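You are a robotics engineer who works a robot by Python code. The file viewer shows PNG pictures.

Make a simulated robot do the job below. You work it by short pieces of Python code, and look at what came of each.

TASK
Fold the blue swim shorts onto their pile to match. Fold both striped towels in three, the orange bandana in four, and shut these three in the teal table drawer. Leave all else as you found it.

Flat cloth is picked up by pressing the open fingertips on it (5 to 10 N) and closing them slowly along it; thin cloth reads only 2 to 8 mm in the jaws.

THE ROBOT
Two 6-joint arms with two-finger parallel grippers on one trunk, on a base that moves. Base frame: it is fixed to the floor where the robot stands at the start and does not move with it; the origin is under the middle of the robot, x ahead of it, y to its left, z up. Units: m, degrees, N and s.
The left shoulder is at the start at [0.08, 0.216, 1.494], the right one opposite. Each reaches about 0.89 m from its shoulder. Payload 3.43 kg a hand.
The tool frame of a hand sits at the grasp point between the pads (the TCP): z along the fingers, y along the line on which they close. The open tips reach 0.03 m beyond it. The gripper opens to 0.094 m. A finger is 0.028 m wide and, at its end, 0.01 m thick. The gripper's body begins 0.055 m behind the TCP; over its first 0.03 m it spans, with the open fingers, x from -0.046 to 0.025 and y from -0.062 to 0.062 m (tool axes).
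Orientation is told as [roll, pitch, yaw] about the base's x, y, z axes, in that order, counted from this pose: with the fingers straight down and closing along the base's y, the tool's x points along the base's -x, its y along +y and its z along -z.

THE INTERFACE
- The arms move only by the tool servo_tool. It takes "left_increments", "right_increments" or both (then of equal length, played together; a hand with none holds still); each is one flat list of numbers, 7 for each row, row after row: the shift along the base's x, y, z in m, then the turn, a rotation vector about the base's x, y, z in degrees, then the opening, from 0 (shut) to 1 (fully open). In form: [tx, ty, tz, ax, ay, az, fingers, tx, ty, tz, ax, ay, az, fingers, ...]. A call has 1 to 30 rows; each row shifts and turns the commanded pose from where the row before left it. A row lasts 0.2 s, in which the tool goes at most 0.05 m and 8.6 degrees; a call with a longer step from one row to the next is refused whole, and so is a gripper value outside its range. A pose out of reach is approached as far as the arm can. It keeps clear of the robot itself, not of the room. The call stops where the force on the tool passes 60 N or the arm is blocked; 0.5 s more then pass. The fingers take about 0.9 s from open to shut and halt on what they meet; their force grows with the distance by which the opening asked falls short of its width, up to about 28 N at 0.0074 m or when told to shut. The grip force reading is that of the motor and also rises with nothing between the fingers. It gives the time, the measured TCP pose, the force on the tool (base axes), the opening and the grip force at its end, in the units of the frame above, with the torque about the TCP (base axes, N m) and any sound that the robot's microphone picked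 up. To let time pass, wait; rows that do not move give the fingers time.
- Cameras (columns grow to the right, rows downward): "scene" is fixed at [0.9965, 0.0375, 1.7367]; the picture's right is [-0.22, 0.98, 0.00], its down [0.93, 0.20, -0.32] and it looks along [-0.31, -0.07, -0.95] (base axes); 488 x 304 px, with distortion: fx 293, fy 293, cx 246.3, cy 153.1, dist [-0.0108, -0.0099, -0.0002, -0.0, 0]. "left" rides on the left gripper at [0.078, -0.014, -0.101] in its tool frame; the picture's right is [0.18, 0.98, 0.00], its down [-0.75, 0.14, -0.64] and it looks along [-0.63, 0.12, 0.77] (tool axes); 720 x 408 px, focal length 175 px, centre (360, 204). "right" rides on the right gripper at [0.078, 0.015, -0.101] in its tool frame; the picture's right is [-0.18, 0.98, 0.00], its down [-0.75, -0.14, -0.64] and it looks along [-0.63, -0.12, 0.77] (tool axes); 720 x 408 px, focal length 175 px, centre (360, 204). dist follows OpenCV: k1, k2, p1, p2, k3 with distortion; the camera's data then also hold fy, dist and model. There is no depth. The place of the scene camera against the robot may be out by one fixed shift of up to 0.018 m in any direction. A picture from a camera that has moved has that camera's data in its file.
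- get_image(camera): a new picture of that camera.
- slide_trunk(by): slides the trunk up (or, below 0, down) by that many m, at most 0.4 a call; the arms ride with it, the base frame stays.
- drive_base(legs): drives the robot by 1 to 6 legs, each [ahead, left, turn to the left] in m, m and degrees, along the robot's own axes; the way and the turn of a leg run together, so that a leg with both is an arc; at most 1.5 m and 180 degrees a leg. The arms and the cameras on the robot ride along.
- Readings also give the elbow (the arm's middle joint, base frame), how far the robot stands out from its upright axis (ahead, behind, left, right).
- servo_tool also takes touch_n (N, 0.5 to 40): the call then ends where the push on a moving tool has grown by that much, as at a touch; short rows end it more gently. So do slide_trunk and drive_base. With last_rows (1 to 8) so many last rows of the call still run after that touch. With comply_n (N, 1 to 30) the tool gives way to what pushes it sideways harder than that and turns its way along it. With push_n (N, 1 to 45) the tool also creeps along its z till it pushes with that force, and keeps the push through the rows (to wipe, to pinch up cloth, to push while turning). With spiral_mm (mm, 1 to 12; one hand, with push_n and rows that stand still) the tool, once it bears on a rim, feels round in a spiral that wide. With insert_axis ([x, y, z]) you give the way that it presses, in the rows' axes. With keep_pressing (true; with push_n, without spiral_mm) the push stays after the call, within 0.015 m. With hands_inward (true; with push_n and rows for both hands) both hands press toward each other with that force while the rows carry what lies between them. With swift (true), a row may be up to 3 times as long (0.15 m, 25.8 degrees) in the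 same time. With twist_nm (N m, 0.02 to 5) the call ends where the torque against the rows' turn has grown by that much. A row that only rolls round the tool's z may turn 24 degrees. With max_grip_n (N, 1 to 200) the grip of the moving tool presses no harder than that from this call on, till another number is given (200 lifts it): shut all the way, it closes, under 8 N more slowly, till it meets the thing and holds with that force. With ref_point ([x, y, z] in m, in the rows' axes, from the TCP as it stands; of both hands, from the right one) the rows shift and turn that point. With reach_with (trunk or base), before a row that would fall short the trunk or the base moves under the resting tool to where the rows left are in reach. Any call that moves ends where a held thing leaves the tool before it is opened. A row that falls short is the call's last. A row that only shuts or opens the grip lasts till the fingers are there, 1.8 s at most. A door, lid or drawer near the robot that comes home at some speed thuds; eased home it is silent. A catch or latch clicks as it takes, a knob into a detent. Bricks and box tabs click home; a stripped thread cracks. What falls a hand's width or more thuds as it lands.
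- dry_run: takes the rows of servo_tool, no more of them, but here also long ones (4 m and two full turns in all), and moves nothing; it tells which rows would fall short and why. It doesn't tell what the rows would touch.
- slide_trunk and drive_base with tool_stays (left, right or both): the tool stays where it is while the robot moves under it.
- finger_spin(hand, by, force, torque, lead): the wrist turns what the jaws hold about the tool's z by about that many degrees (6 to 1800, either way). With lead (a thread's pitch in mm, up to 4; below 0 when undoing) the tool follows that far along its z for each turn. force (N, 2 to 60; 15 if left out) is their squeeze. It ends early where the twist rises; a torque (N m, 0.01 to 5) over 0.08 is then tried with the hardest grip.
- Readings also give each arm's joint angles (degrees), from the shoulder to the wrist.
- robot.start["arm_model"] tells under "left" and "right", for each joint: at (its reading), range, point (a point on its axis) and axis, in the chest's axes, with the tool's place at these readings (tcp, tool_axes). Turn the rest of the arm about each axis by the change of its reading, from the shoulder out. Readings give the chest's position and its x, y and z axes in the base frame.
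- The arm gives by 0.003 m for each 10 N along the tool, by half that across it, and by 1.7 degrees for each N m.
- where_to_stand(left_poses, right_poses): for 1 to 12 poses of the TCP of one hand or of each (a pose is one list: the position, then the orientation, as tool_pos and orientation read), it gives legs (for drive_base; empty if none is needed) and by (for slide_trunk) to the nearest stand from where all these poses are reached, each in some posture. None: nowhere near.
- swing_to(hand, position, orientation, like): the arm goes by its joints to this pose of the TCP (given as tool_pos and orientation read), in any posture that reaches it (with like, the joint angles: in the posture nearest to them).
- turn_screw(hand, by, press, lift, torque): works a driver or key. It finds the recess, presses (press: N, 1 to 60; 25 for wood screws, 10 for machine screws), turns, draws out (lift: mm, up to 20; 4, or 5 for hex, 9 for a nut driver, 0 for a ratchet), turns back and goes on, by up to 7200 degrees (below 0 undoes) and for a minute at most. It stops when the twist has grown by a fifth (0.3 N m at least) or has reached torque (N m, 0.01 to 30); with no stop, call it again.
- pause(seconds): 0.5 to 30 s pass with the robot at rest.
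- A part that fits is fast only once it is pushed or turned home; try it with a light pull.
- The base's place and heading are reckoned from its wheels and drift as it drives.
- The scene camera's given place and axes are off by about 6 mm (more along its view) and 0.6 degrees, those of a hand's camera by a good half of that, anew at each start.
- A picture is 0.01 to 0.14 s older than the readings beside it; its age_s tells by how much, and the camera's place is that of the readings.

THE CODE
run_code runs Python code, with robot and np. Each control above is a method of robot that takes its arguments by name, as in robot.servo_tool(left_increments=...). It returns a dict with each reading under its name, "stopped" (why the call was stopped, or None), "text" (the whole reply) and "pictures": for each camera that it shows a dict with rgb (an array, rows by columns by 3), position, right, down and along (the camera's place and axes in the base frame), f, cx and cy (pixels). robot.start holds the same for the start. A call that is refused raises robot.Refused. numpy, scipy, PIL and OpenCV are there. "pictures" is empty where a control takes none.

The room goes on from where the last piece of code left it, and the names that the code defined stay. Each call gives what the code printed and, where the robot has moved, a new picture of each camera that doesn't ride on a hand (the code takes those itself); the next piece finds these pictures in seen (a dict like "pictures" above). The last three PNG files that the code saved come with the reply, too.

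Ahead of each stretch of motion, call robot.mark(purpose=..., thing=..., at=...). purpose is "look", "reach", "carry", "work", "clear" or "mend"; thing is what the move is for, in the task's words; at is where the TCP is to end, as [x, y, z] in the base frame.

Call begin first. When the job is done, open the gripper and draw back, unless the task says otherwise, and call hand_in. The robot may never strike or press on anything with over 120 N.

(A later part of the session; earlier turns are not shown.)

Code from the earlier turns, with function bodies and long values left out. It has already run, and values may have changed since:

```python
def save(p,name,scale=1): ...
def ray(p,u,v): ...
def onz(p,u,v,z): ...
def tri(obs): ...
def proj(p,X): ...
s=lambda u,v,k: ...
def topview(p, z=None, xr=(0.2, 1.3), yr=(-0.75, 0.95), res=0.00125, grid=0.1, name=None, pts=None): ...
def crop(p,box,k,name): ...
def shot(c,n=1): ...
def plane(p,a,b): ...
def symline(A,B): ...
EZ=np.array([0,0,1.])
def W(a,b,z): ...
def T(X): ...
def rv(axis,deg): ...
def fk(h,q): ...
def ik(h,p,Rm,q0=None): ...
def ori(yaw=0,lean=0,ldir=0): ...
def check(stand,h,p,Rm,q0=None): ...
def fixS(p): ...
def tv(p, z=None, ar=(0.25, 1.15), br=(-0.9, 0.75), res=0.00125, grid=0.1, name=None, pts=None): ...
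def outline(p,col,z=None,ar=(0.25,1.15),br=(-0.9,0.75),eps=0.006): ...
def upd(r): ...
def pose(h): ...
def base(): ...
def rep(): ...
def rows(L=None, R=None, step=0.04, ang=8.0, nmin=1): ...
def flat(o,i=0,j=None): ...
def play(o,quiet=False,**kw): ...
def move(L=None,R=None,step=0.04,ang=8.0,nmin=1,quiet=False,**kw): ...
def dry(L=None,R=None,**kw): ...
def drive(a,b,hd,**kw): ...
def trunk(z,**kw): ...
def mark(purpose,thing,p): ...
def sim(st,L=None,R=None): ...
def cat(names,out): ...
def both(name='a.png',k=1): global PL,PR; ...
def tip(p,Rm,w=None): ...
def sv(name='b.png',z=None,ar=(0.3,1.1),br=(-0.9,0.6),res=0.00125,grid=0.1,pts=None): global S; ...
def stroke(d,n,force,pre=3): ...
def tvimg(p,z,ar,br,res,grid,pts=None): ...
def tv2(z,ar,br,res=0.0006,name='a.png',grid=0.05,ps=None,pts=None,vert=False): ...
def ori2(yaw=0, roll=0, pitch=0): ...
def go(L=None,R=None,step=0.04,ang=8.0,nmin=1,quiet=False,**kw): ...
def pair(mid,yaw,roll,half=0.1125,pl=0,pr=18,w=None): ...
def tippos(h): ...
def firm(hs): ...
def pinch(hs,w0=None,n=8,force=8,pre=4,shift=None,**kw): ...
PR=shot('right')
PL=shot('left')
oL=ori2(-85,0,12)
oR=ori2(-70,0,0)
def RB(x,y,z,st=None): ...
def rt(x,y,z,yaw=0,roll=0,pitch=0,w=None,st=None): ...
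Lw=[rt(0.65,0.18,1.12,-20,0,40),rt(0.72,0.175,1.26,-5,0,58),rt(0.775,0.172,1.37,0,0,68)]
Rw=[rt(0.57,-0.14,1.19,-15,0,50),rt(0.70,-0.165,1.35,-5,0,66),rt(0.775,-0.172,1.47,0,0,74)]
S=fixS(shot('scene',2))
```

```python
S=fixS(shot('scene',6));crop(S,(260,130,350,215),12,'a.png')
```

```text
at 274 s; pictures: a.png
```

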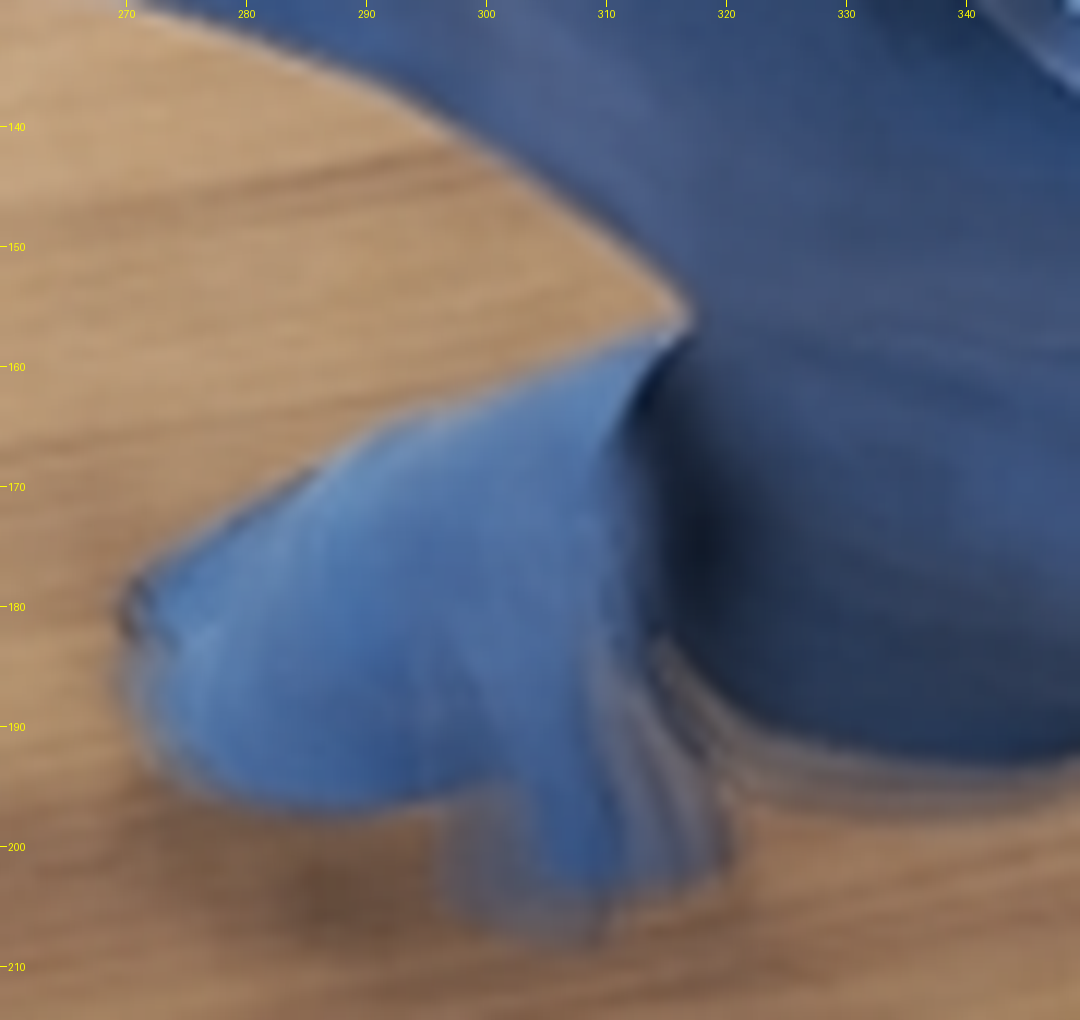

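```python
def two(x,y,zH,pL,pR,dx=0,dz=0.10): return rt(x,y+0.172,zH-dz,0,0,pL),rt(x+dx,y-0.172,zH,0,0,pR)
mark('work','blue swim shorts',RB(0.74,-0.11,0.85))
w=two(0.785,-0.06,1.47,68,74);go([w[0]],[w[1]],step=0.02,quiet=True)
trunk(1.40)
wps=[two(0.775,0.0,1.385,64,70),two(0.745,0.06,1.36,62,68),two(0.68,0.075,1.31,58,64),two(0.57,0.07,1.205,50,56),two(0.465,0.06,1.10,42,48)]
Lw=[w[0] for w in wps];Rw=[w[1] for w in wps]
go(Lw,Rw,step=0.025)
sv(ar=(0.3,1.05),br=(-0.45,0.45),res=0.0008,grid=0.05,z=0.805)
both(k=1.0)
```

```text
t 277.4 stopped: None base [  0.112   0.193 -24.95    1.401]
  left [ 0.8437 -0.0248  1.3336] z [ 0.84 -0.39 -0.37] y [ 0.42  0.91 -0.  ] F [6.1 1.2 2.5] w 0.0068 g 13.0 q [-12.  45.   0. 100. -11. -78.   7.]
  right [ 0.6979 -0.3352  1.4304] z [ 0.87 -0.41 -0.28] y [ 0.42  0.91 -0.  ] F [0.2 1.1 1. ] w 0.0043 g 28.2 q [  2.  53.   0. 102.   2. -82.  -1.]
t 283.3 stopped: None base [  0.112   0.193 -24.95    1.401]
  left [0.6145 0.2163 1.0219] z [ 0.61 -0.28 -0.74] y [0.43 0.9  0.  ] F [2.8 0.9 0.4] w 0.0068 g 12.8 q [  5. -16.   0. 137.   3. -79.  -4.]
  right [ 0.4663 -0.0952  1.1192] z [ 0.68 -0.31 -0.67] y [0.42 0.91 0.  ] F [ 0.8 -1.1  1.4] w 0.0043 g 27.9 q [-26.  -6.   0. 146. -19. -94.  17.]
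  > left joints allow a turn about the tool's z of: [160.0, -170.0]
  > right joints allow a turn about the tool's z of: [150.0, -180.0]
at 284 s; pictures: scene, b.png, a.png
```

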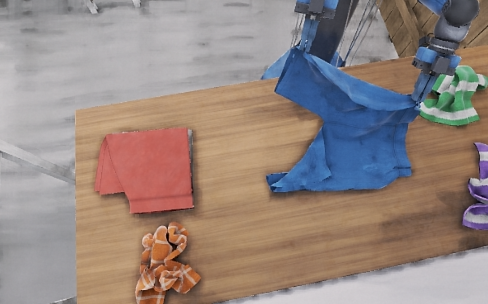

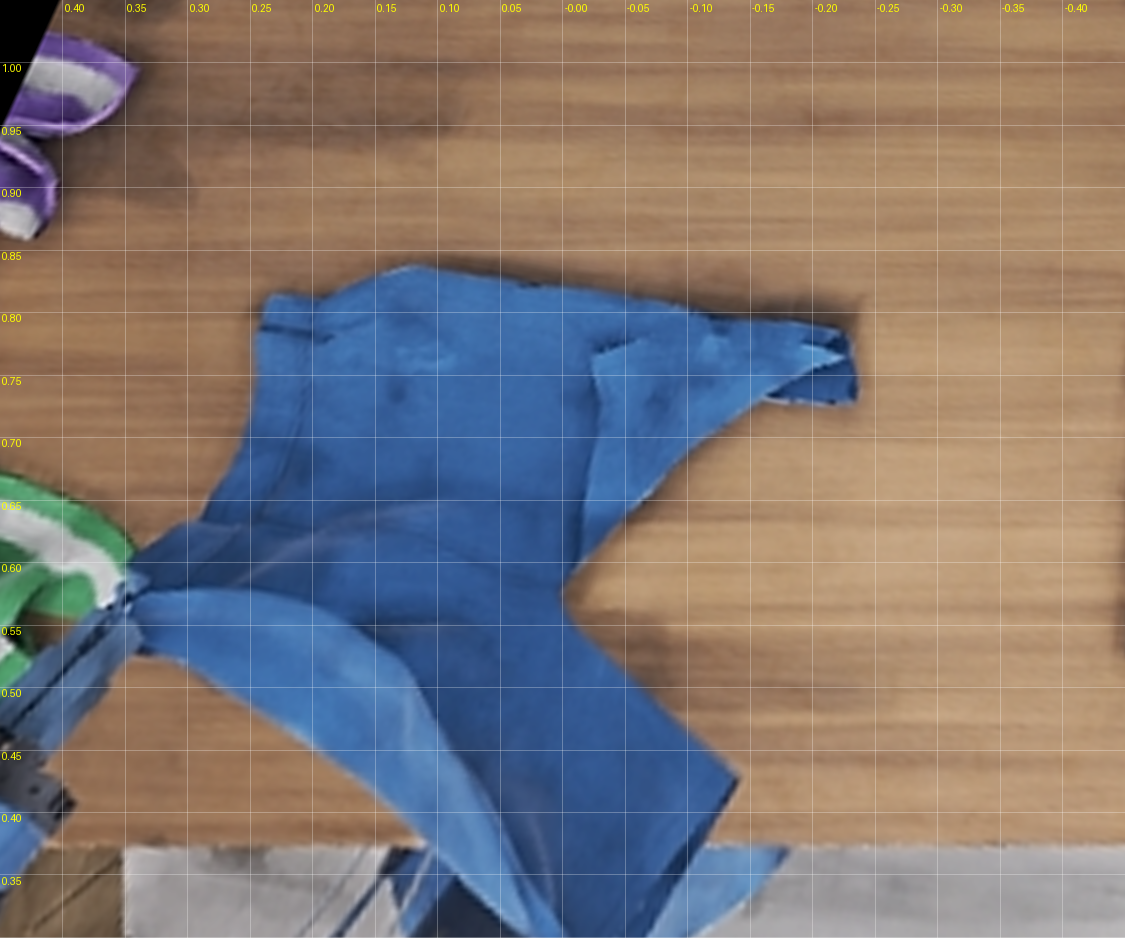

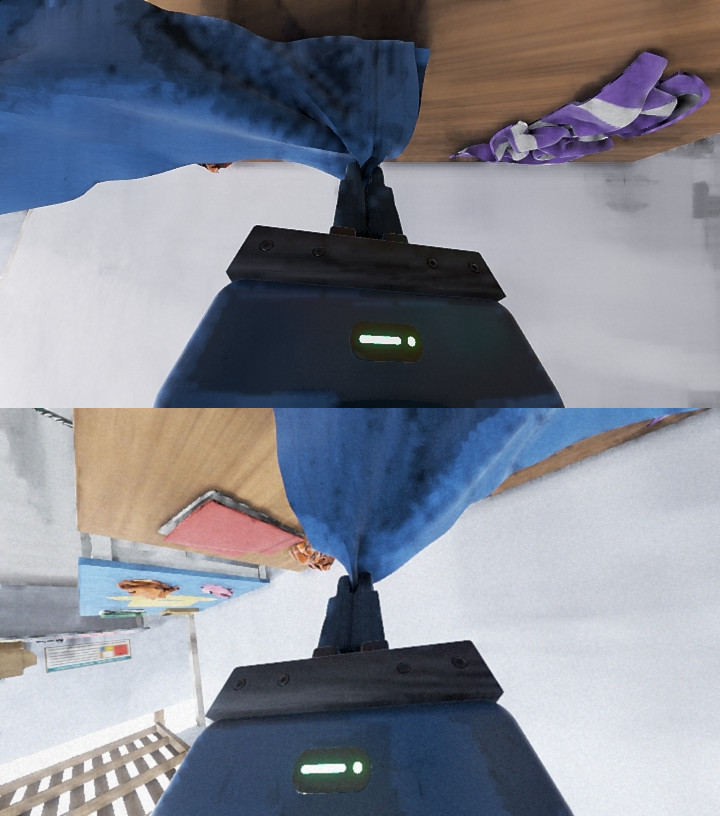

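```python
Lw=[tip((0.68,0.20,0.965),ori2(-20,0,38)),tip((0.725,0.193,0.92),ori2(-15,0,35))];Rw=[tip((0.585,-0.125,1.04),ori2(-20,0,44)),tip((0.68,-0.15,0.975),ori2(-15,0,38))]
go(Lw,Rw,step=0.025,quiet=True)
drive(0.17,0.06,0,tool_stays='both')
Lw=[tip((0.77,0.186,0.87),ori2(-12,0,30)),tip((0.795,0.182,0.825),ori2(-10,0,28))];Rw=[tip((0.765,-0.168,0.90),ori2(-12,0,34)),tip((0.82,-0.178,0.83),ori2(-10,0,30))]
sim(base(),Lw,Rw)
go(Lw,Rw,step=0.025)
sv(ar=(0.4,1.0),br=(-0.35,0.4),res=0.0007,grid=0.05,z=0.808)
both(k=1.2)
```

```text
t 291.3 stopped: None base [ 0.169  0.059 -0.45   1.401]
  left [0.708  0.1948 0.9452] z [ 0.55 -0.15 -0.82] y [0.26 0.97 0.  ] F [2.3 2.7 1. ] w 0.0068 g 13.1 q [ -8.   0.   0. 110.   4. -76.  -7.]
  right [ 0.6604 -0.1477  0.9987] z [ 0.59 -0.16 -0.79] y [0.26 0.96 0.  ] F [0.  0.5 1.9] w 0.0043 g 28.0 q [ -8.  -6.   0. 125. -14. -84.  20.]
left [0.755 0.189 0.896] [ -8.   9.   0.  92.   2. -71.  -3.] err 0.0 elbow [0.34 0.26 1.05]
left [0.781 0.184 0.851] [ -9.  14.   0.  78.   0. -64.  -1.] err 0.0 elbow [0.37 0.25 1.06]
right [ 0.749 -0.165  0.925] [ -3.   6.   0. 100.  -8. -73.  15.] err 0.0 elbow [ 0.32 -0.15  1.04]
right [ 0.805 -0.175  0.856] [ -0.  17.   0.  74.  -6. -62.  11.] err 0.0 elbow [ 0.39 -0.16  1.06]
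t 294.3 stopped: None base [ 0.169  0.059 -0.45   1.401]
  left [0.781  0.1845 0.8512] z [ 0.46 -0.08 -0.88] y [0.18 0.98 0.  ] F [0.7 2.3 1.1] w 0.0068 g 12.1 q [ -9.  14.   0.  78.   0. -64.  -1.]
  right [ 0.8052 -0.1749  0.8566] z [ 0.49 -0.09 -0.87] y [ 0.17  0.98 -0.  ] F [-0.3  0.9  2. ] w 0.0043 g 27.9 q [ -0.  17.   0.  75.  -6. -62.  11.]
  > left joints allow a turn about the tool's z of: [170.0, -170.0]
  > right joints allow a turn about the tool's z of: [160.0, -180.0]
at 294 s; pictures: scene, b.png, a.png
```

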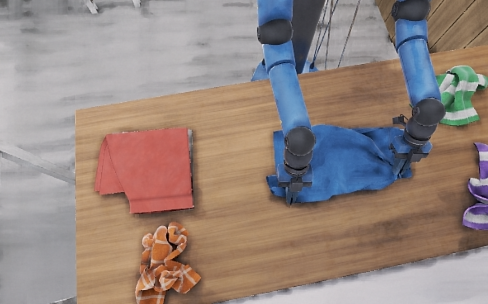

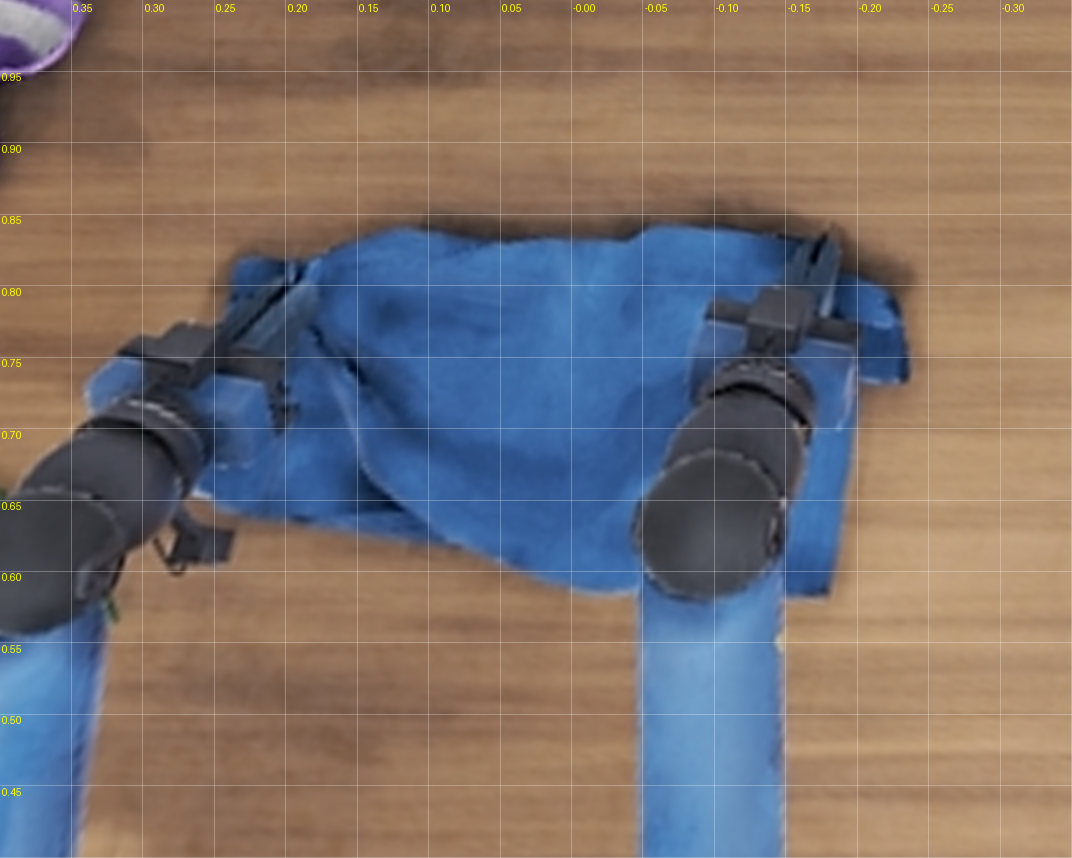

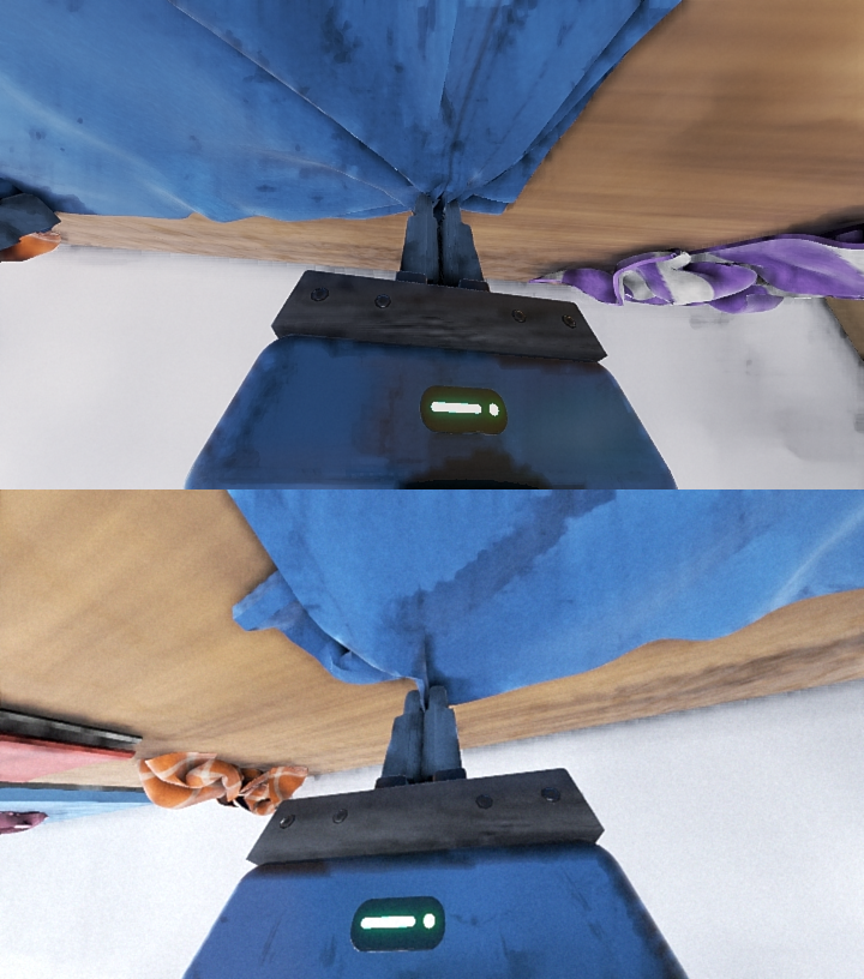

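```python
mark('clear','blue swim shorts',(0.75,0.2,0.92))
oL=ori2(-10,0,24);oR=ori2(-10,0,26)
go([tip((0.803,0.182,0.814),oL),tip((0.807,0.205,0.8135),oL,0.05),tip((0.80,0.21,0.86),oL,0.055)],[tip((0.822,-0.178,0.822),oR),tip((0.818,-0.20,0.822),oR,0.05),tip((0.81,-0.205,0.87),oR,0.055)],step=0.012,nmin=2,quiet=True)
mark('reach','blue swim shorts waistband',(0.79,0.2,0.84))
go([tip((0.66,0.27,0.92),ori2(-20,0,15),0.065)],[tip((0.70,-0.12,0.95),ori2(-10,0,20),0.065)])
sv(ar=(0.4,1.0),br=(-0.35,0.4),res=0.0007,grid=0.05,z=0.808)
both(k=1.2)
tv2(0.808,(0.55,0.9),(0.0,0.35),0.0005,name='c.png',ps=[PL,S])
```

```text
t 299.5 stopped: None base [ 0.169  0.059 -0.45   1.401]
  left [0.6513 0.2731 0.9496] z [ 0.25 -0.09 -0.97] y [0.34 0.94 0.  ] F [0.7 0.8 0.2] w 0.0634 g 0.1 q [   3.    2.    0.  114.    6. -102.  -20.]
  right [ 0.689  -0.1185  0.9791] z [ 0.34 -0.06 -0.94] y [ 0.17  0.99 -0.  ] F [-0.3  0.6  0.8] w 0.0634 g 0.0 q [  -8.    7.    0.  112.   -6. -100.   15.]
  > left joints allow a turn about the tool's z of: [150.0, -190.0]
  > right joints allow a turn about the tool's z of: [150.0, -180.0]
at 299 s; pictures: scene, b.png, a.png, c.png
```

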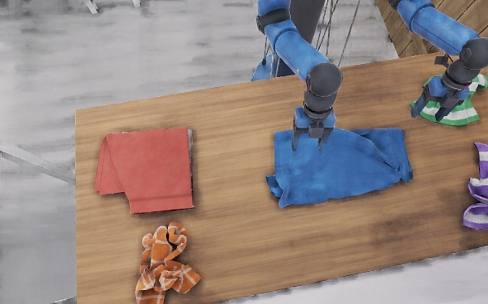

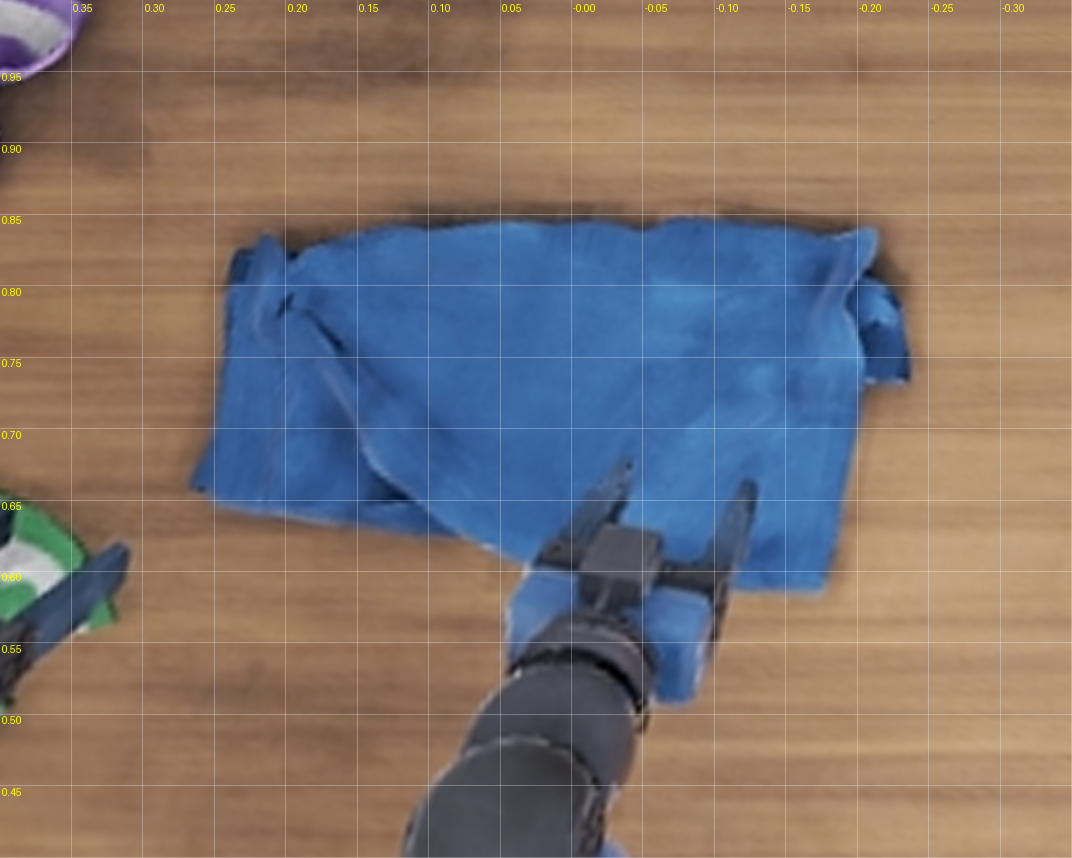

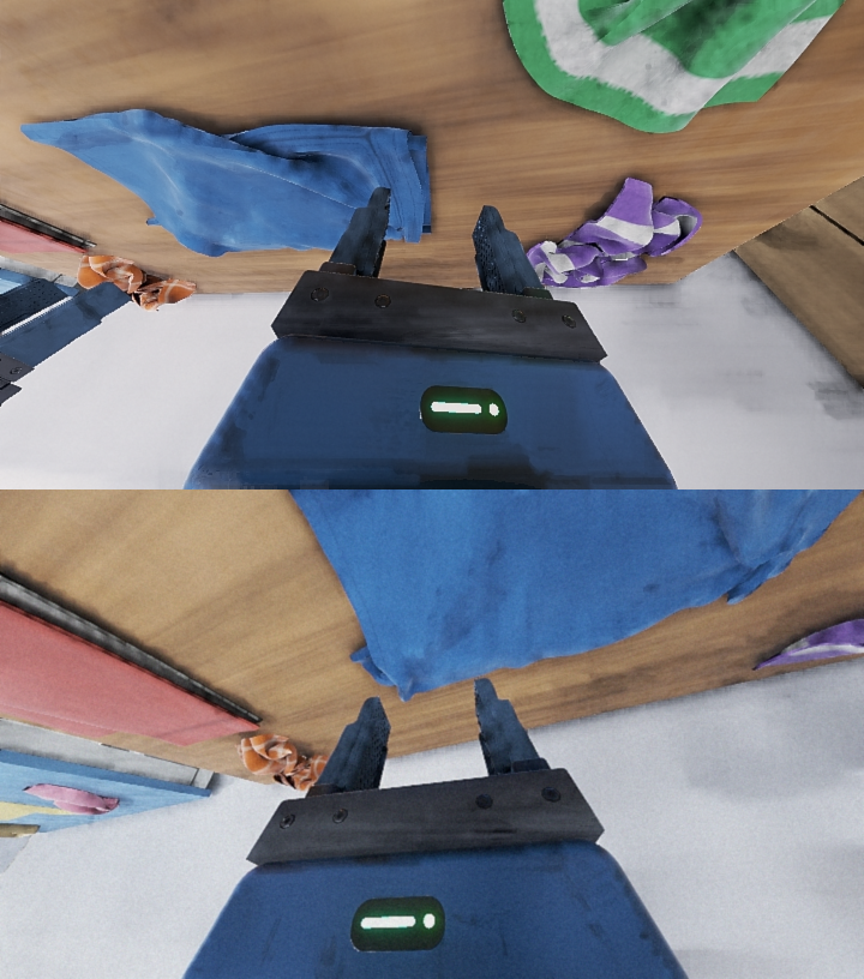

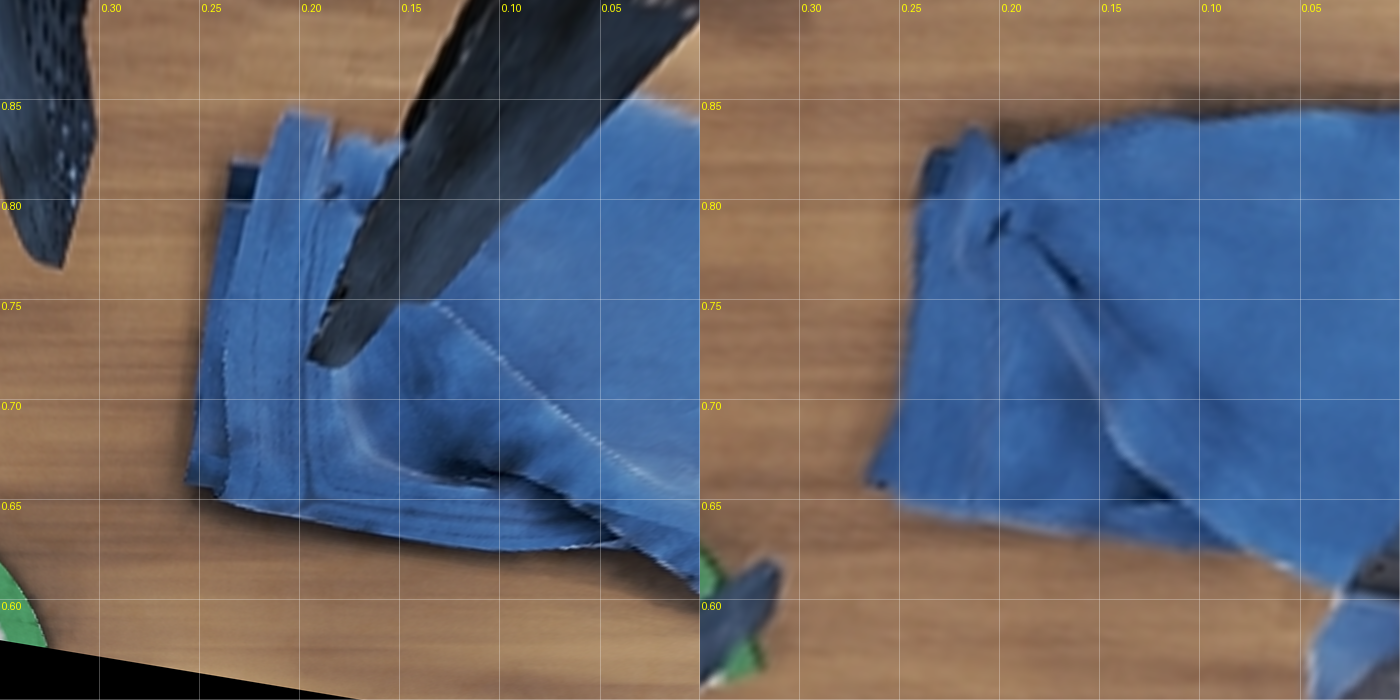

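```python
st=(0.18,-0.05,40,1.40)
oL=ori2(-8,0,20);oR=ori2(172,0,0)
sim(st,[tip((0.668,0.193,0.87),oL),tip((0.668,0.193,0.81),oL)],[tip((0.803,0.175,0.87),oR),tip((0.803,0.175,0.81),oR)])
# the same hand poses, seen from the present stand
def back(w,st):
    a,b,hd,_=st; a0,b0,h0,_=base(); Q=rv(EZ,h0-hd)
    return (np.array([a0,b0,0])+Q@(w[0]-np.array([a,b,0])),Q@w[1],w[2])
hl=tip((0.645,0.21,0.90),oL,0.065);hr=tip((0.80,0.13,0.90),oR,0.065)
Lw=[back(hl,st)];Rw=[back(hr,st)]
sim(base(),Lw,Rw)
go(Lw,Rw,quiet=True)
drive(*st[:3])
both(k=1.2)
S=fixS(shot('scene',1))
tv2(0.808,(0.58,0.9),(0.05,0.3),0.0005,name='c.png',ps=[PL,PR])
```

```text
left [0.658 0.194 0.898] [-36.  22.   0.  78.   4. -80. -12.] err 0.0 elbow [0.27 0.18 1.08]
left [0.658 0.194 0.838] [-36.  22.   0.  66.   5. -69. -13.] err 0.0 elbow [0.27 0.18 1.08]
right [0.803 0.175 0.9  ] [   1.   32.    0.   64.   -0.  -95. -133.] err 0.0 elbow [ 0.55 -0.02  1.11]
right [0.803 0.175 0.84 ] [   1.   34.    0.   50.   -0.  -83. -133.] err 0.0 elbow [ 0.56 -0.02  1.12]
left [ 0.684 -0.037  0.928] [-33.  19.   0.  87.   5. -87. -14.] err 0.0 elbow [0.38 0.19 1.07]
right [ 0.757 -0.206  0.93 ] [   5.   27.    0.   77.   -0. -104. -137.] err 0.0 elbow [ 0.44 -0.18  1.09]
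t 305.9 stopped: None base [ 0.18  -0.048 39.95   1.401]
  left [0.6365 0.2135 0.9275] z [ 0.34 -0.05 -0.94] y [ 0.14  0.99 -0.  ] F [0.9 0.5 1.4] w 0.0634 g 0.0 q [-33.  19.   0.  87.   5. -86. -14.]
  right [0.8018 0.1331 0.9301] z [ 0.  0. -1.] y [-0.14 -0.99  0.  ] F [1.  0.2 1.3] w 0.0634 g 0.0 q [   5.   27.    0.   77.   -0. -104. -137.]
at 306 s; pictures: scene, a.png, c.png
```

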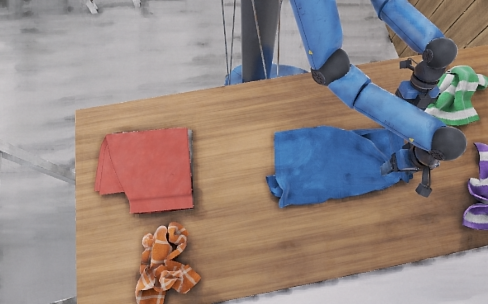

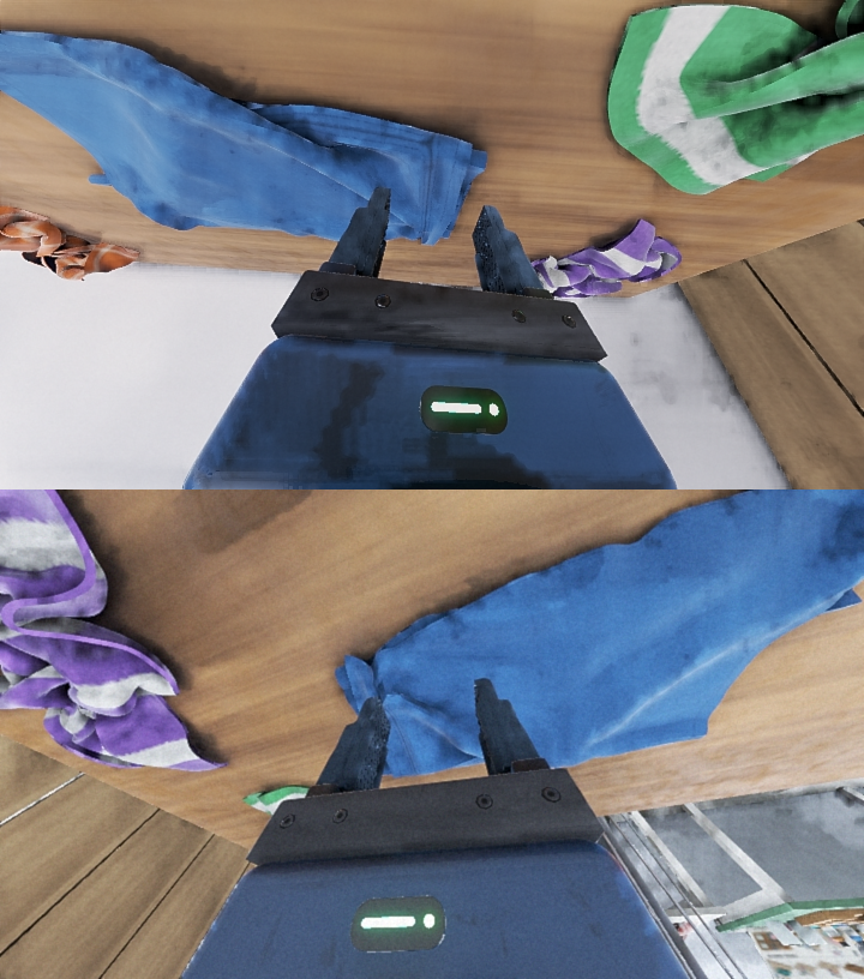

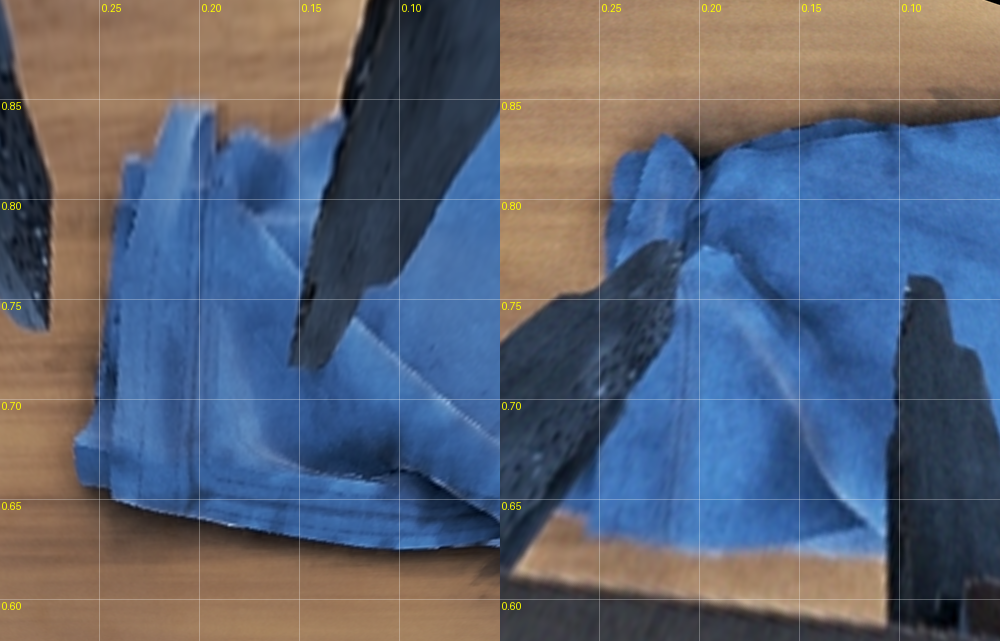

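```python
oL=ori2(-6,0,20);oR=ori2(174,0,0)
go([tip((0.664,0.197,0.85),oL,0.065),tip((0.668,0.197,0.815),oL,0.065)],[tip((0.801,0.183,0.86),oR,0.065),tip((0.801,0.183,0.809),oR,0.065)],step=0.03,quiet=True)
pinch(['left','right'],n=9,pre=5,force=9,shift={'left':(-0.002,-0.02,0),'right':(-0.002,-0.02,0)})
mark('carry','blue swim shorts',(0.76,-0.5,0.87))
pl,pr=tippos('left'),tippos('right');print(pl,pr,np.linalg.norm(pl-pr))
go([tip(pl+[0,-0.015,0.05],oL),tip(pl+[-0.005,-0.05,0.11],ori2(-6,10,22))],[tip(pr+[0,-0.015,0.05],oR),tip(pr+[-0.005,-0.05,0.115],ori2(174,-12,0))],step=0.025)
both(k=1.2)
```

```text
t 311.3 stopped: None base [ 0.18  -0.048 39.95   1.401]
  left [0.6597 0.1786 0.8388] z [ 0.35 -0.03 -0.94] y [0.1  0.99 0.  ] F [0.9 5.7 7.8] w 0.0108 g 26.0 q [-38.  22.   0.  66.   3. -67.  -8.]
  right [0.799  0.1646 0.8364] z [ 0.01  0.   -1.  ] y [-0.11 -0.99 -0.01] F [-2.   2.5  9.5] w 0.0094 g 27.9 q [   2.   31.    0.   53.    0.  -84. -136.]
  > left joints allow a turn about the tool's z of: [160.0, -180.0]
  > right joints allow a turn about the tool's z of: [300.0, -30.0]
[0.6702 0.1776 0.8107] [0.7992 0.1648 0.8064] 0.12971109148686874
t 313.3 stopped: None base [ 0.18  -0.048 39.95   1.401]
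  left [0.6535 0.1234 0.943 ] z [ 0.38  0.12 -0.92] y [0.1  0.98 0.17] F [ 0.6  2.7 -0.6] w 0.0097 g 21.4 q [-49.  21.   0.  86. -10. -86.  -0.]
  right [0.794 0.107 0.945] z [ 0.02  0.2  -0.98] y [-0.1  -0.97 -0.2 ] F [ 0.7 -1.1 -0.9] w 0.0083 g 24.8 q [  11.   20.    0.   90.   10. -103. -142.]
  > left joints allow a turn about the tool's z of: [170.0, -170.0]
  > right joints allow a turn about the tool's z of: [310.0, -30.0]
at 313 s; pictures: scene, a.png
```

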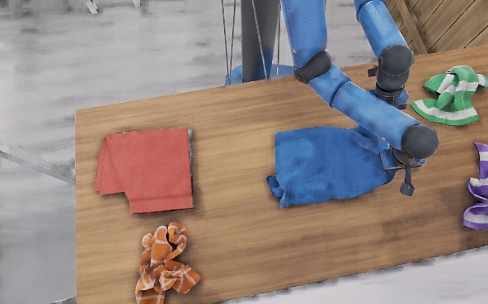

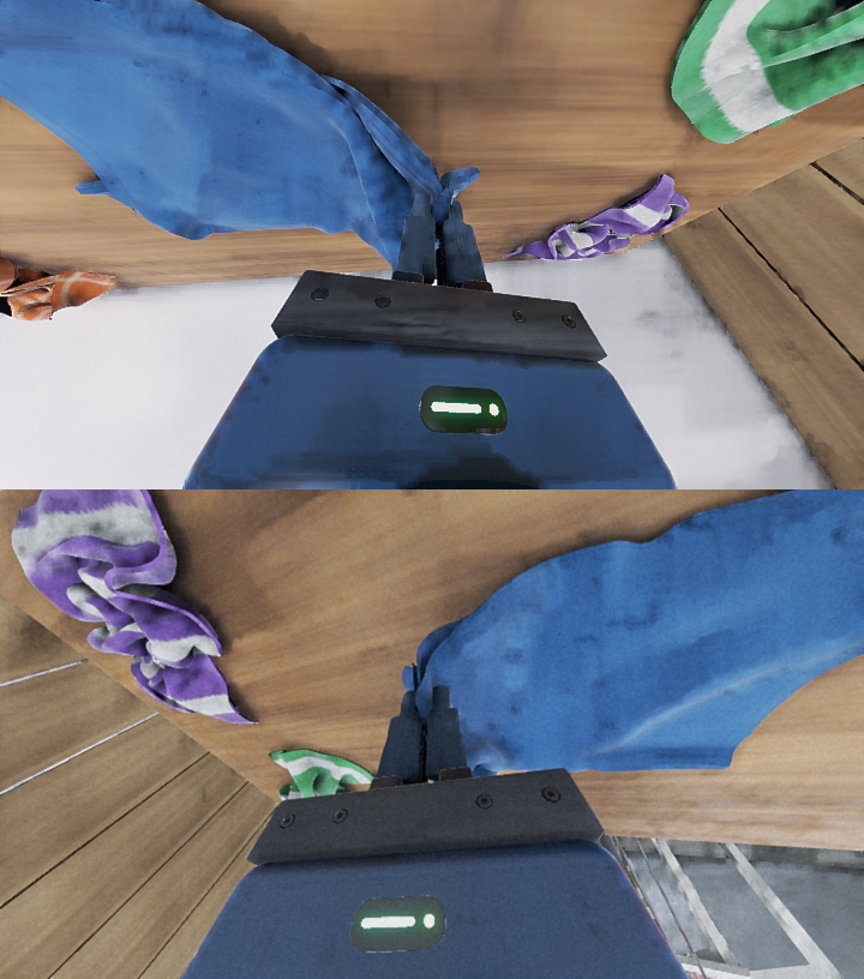

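```python
def wb(mid,psi,roll,dz=0.0,half=0.0645,pl=22,pr=4,w=None):
    d=rv(EZ,psi)@np.array([np.sqrt(half**2-dz**2/4),0,0])+np.array([0,0,dz/2]); m=np.array(mid,float)
    return tip(m-d,ori2(psi,roll,pl),w),tip(m+d,ori2(psi+180,-roll,pr),w)
trunk(1.50)
wps=[wb((0.735,0.12,1.09),-18,25,0.01),wb((0.745,0.14,1.19),-32,42,0.018),wb((0.76,0.18,1.295),-47,58,0.022)]
Lw=[w[0] for w in wps];Rw=[w[1] for w in wps]
sim(base(),Lw,Rw)
go(Lw,Rw,step=0.03,ang=6)
```

```text
t 315.2 stopped: None base [ 0.18  -0.048 39.95   1.5  ]
  left [0.6537 0.1238 1.041 ] z [ 0.38  0.12 -0.92] y [0.1  0.98 0.17] F [-1.2  2.8 -0.5] w 0.0097 g 22.1 q [-48.  21.   0.  86. -10. -85.  -0.]
  right [0.7937 0.1073 1.0435] z [ 0.02  0.2  -0.98] y [-0.1  -0.97 -0.2 ] F [-0.2  0.3  0.7] w 0.0083 g 25.0 q [  11.   20.    0.   90.   10. -103. -142.]
left [0.66  0.132 1.11 ] [-51.  21.   0.  95. -20. -90. -17.] err 0.0 elbow [0.27 0.14 1.18]
left [0.671 0.164 1.202] [-49.  22.   0. 106. -25. -88. -40.] err 0.0 elbow [0.27 0.14 1.18]
left [0.692 0.219 1.299] [-40.  24.   0. 115. -16. -80. -65.] err 0.0 elbow [0.28 0.17 1.19]
right [0.794 0.087 1.122] [  18.   18.    0.  105.   23. -108. -131.] err 0.0 elbow [ 0.51 -0.11  1.17]
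right [0.79  0.088 1.221] [  20.   16.    0.  122.   29. -103. -114.] err 0.0 elbow [ 0.5  -0.12  1.16]
right [0.786 0.115 1.322] [ 13.  18.   0. 135.  18. -96. -97.] err 0.0 elbow [ 0.51 -0.1   1.17]
t 318.5 stopped: None base [ 0.18  -0.048 39.95   1.5  ]
  left [0.6919 0.2187 1.2998] z [ 0.83  0.26 -0.49] y [0.39 0.36 0.85] F [1.3 3.7 0.6] w 0.0094 g 21.2 q [-41.  24.   0. 115. -16. -80. -65.]
  right [0.7873 0.1145 1.3227] z [ 0.57  0.63 -0.53] y [-0.39 -0.36 -0.85] F [-1.   0.9 -0.8] w 0.0083 g 24.2 q [ 13.  18.   0. 135.  18. -96. -97.]
  > left joints allow a turn about the tool's z of: [100.0, -230.0]
  > right joints allow a turn about the tool's z of: [270.0, -70.0]
at 319 s; pictures: scene
```

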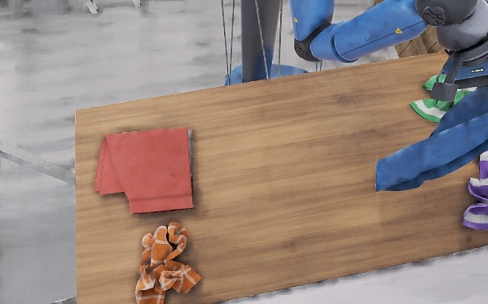

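```python
drive(0.07,-0.08,-5)
mid=(tippos('left')+tippos('right'))/2;print(mid)
w=wb(RB(0.63,-0.07,1.32),-94.8,58,0.022)
go([w[0]],[w[1]],step=0.025)
upd(robot.pause(seconds=1.5))
S=fixS(shot('scene',1));save(S,'b.png',2.5);both(k=1.0)
```

```text
t 324.4 stopped: None base [ 0.072 -0.079 -5.55   1.5  ]
  left [ 0.62   -0.256   1.2993] z [ 0.77 -0.41 -0.49] y [ 0.53 -0.02  0.85] F [2.3 3.2 1.3] w 0.009 g 20.6 q [-41.  24.   0. 115. -16. -80. -65.]
  right [ 0.6129 -0.3972  1.3222] z [ 0.85  0.04 -0.53] y [-0.53  0.02 -0.85] F [ 1.4 -0.5 -0.1] w 0.0083 g 24.3 q [ 13.  18.   0. 135.  18. -96. -97.]
[ 0.6407 -0.3322  1.2955]
t 326.4 stopped: None base [ 0.072 -0.079 -5.55   1.5  ]
  left [ 0.6737 -0.134   1.3243] z [ 0.76 -0.44 -0.49] y [ 0.52 -0.04  0.85] F [3.7 2.  0.4] w 0.009 g 20.0 q [-21.  24.   0. 122.   3. -85. -79.]
  right [ 0.6607 -0.2738  1.3471] z [ 0.85  0.   -0.53] y [-0.53  0.04 -0.85] F [-0.7 -2.  -1. ] w 0.0083 g 24.2 q [-10.  25.   0. 129.  -4. -96. -86.]
  > left joints allow a turn about the tool's z of: [90.0, -250.0]
  > right joints allow a turn about the tool's z of: [250.0, -80.0]
at 329 s; pictures: scene, b.png, a.png
```

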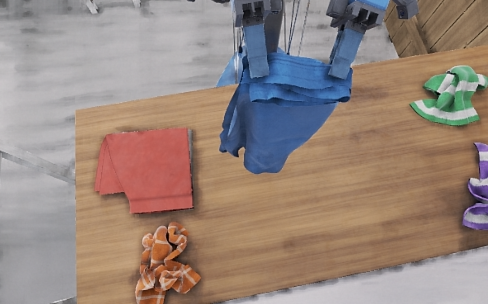

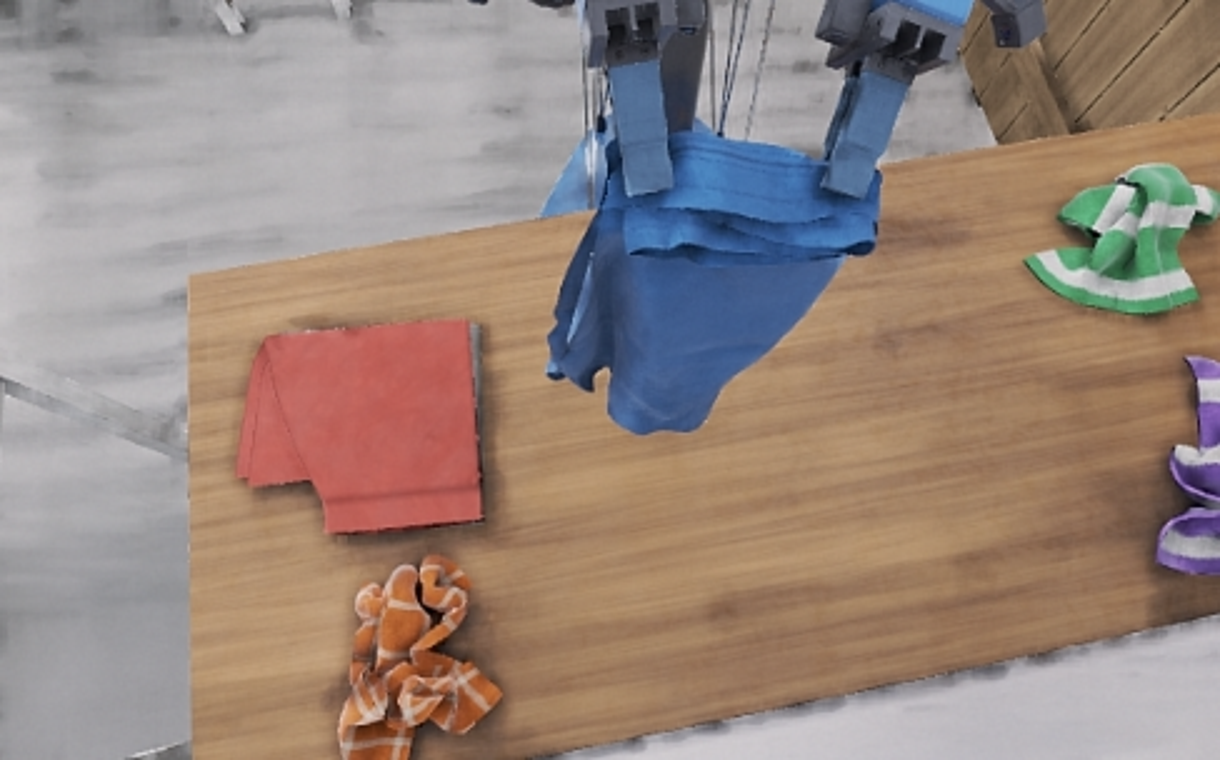

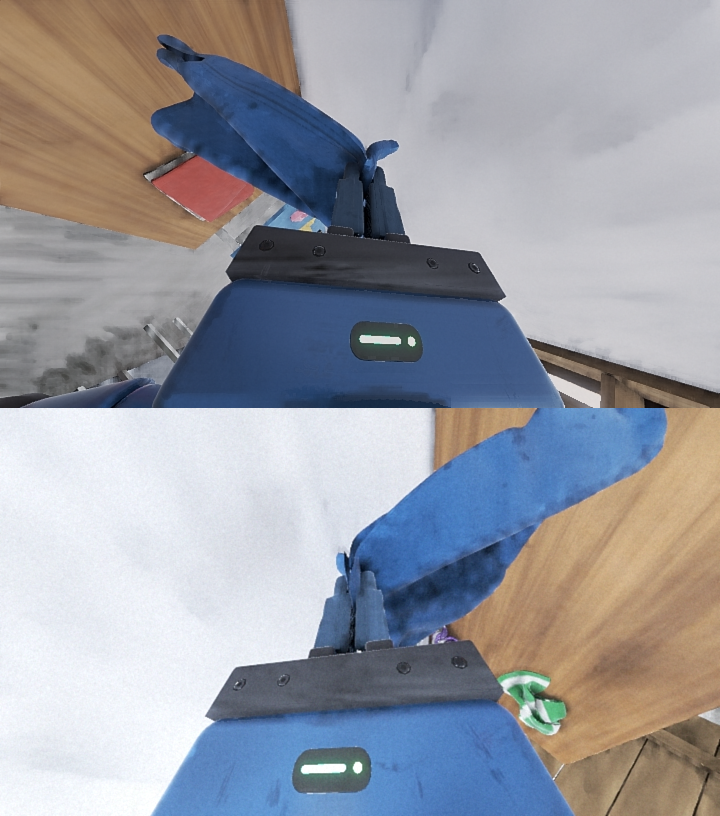

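```python
mark('mend','blue swim shorts',(0.79,-0.05,0.845))
drive(-0.19,-0.08,-5)
mid=(tippos('left')+tippos('right'))/2;print(mid)
wps=[wb((0.425,-0.20,1.255),-92,56,0.022),wb((0.44,-0.15,1.215),-92,54,0.015),wb((0.485,-0.115,1.17),-90,52,0.0),wb((0.58,-0.105,1.075),-90,48,0)]
Lw=[w[0] for w in wps];Rw=[w[1] for w in wps]
sim(base(),Lw,Rw)
go(Lw,Rw,step=0.025,quiet=True)
drive(0.10,-0.10,0,tool_stays='both')
sv(ar=(0.3,1.0),br=(-0.45,0.2),res=0.0008,grid=0.05,z=0.806)
```

```text
t 331.9 stopped: None base [-0.198 -0.079 -4.45   1.5  ]
  left [ 0.4064 -0.1268  1.3259] z [ 0.76 -0.43 -0.49] y [ 0.52 -0.03  0.85] F [3.3 1.5 0.8] w 0.009 g 20.3 q [-21.  24.   0. 122.   3. -85. -79.]
  right [ 0.3948 -0.2668  1.3484] z [ 0.85  0.01 -0.53] y [-0.53  0.04 -0.85] F [ 1.4 -0.6  0.5] w 0.0083 g 24.2 q [-10.  25.   0. 129.  -4. -96. -86.]
[ 0.4248 -0.203   1.3219]
left [ 0.405 -0.124  1.26 ] [-22.  17.   0. 118.   2. -77. -77.] err 0.0 elbow [0.03 0.07 1.17]
left [ 0.42  -0.074  1.224] [-14.  14.   0. 116.   9. -74. -83.] err 0.0 elbow [0.02 0.09 1.16]
left [ 0.463 -0.039  1.187] [ -8.  16.   0. 106.  13. -69. -87.] err 0.0 elbow [0.03 0.1  1.16]
left [ 0.559 -0.029  1.094] [ -4.  29.   0.  71.  20. -52. -96.] err 0.0 elbow [0.1 0.1 1.2]
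right [ 0.398 -0.265  1.283] [ -9.  17.   0. 126.  -1. -87. -86.] err 0.0 elbow [ 0.01 -0.29  1.17]
right [ 0.413 -0.215  1.24 ] [-16.  17.   0. 118.  -7. -81. -81.] err 0.0 elbow [ 0.   -0.27  1.16]
right [ 0.461 -0.182  1.188] [-18.  20.   0. 102.  -7. -71. -79.] err 0.0 elbow [ 0.02 -0.26  1.17]
right [ 0.558 -0.172  1.095] [-16.  34.   0.  64.  -6. -51. -78.] err 0.0 elbow [ 0.09 -0.25  1.22]
t 342.9 stopped: None base [ 0.105 -0.104 -0.15   1.5  ]
  left [ 0.5632 -0.0253  1.0924] z [ 0.69 -0.37 -0.62] y [0.67 0.01 0.74] F [ 1.9  2.8 -0.4] w 0.009 g 20.8 q [-16. -16.   0. 127.  11. -60. -85.]
  right [ 0.5634 -0.1676  1.0938] z [ 0.74  0.07 -0.67] y [-0.67 -0.01 -0.74] F [ 2.  -0.1  1.3] w 0.0079 g 24.3 q [-30. -13.   0. 126. -20. -70. -62.]
at 343 s; pictures: scene, b.png
```

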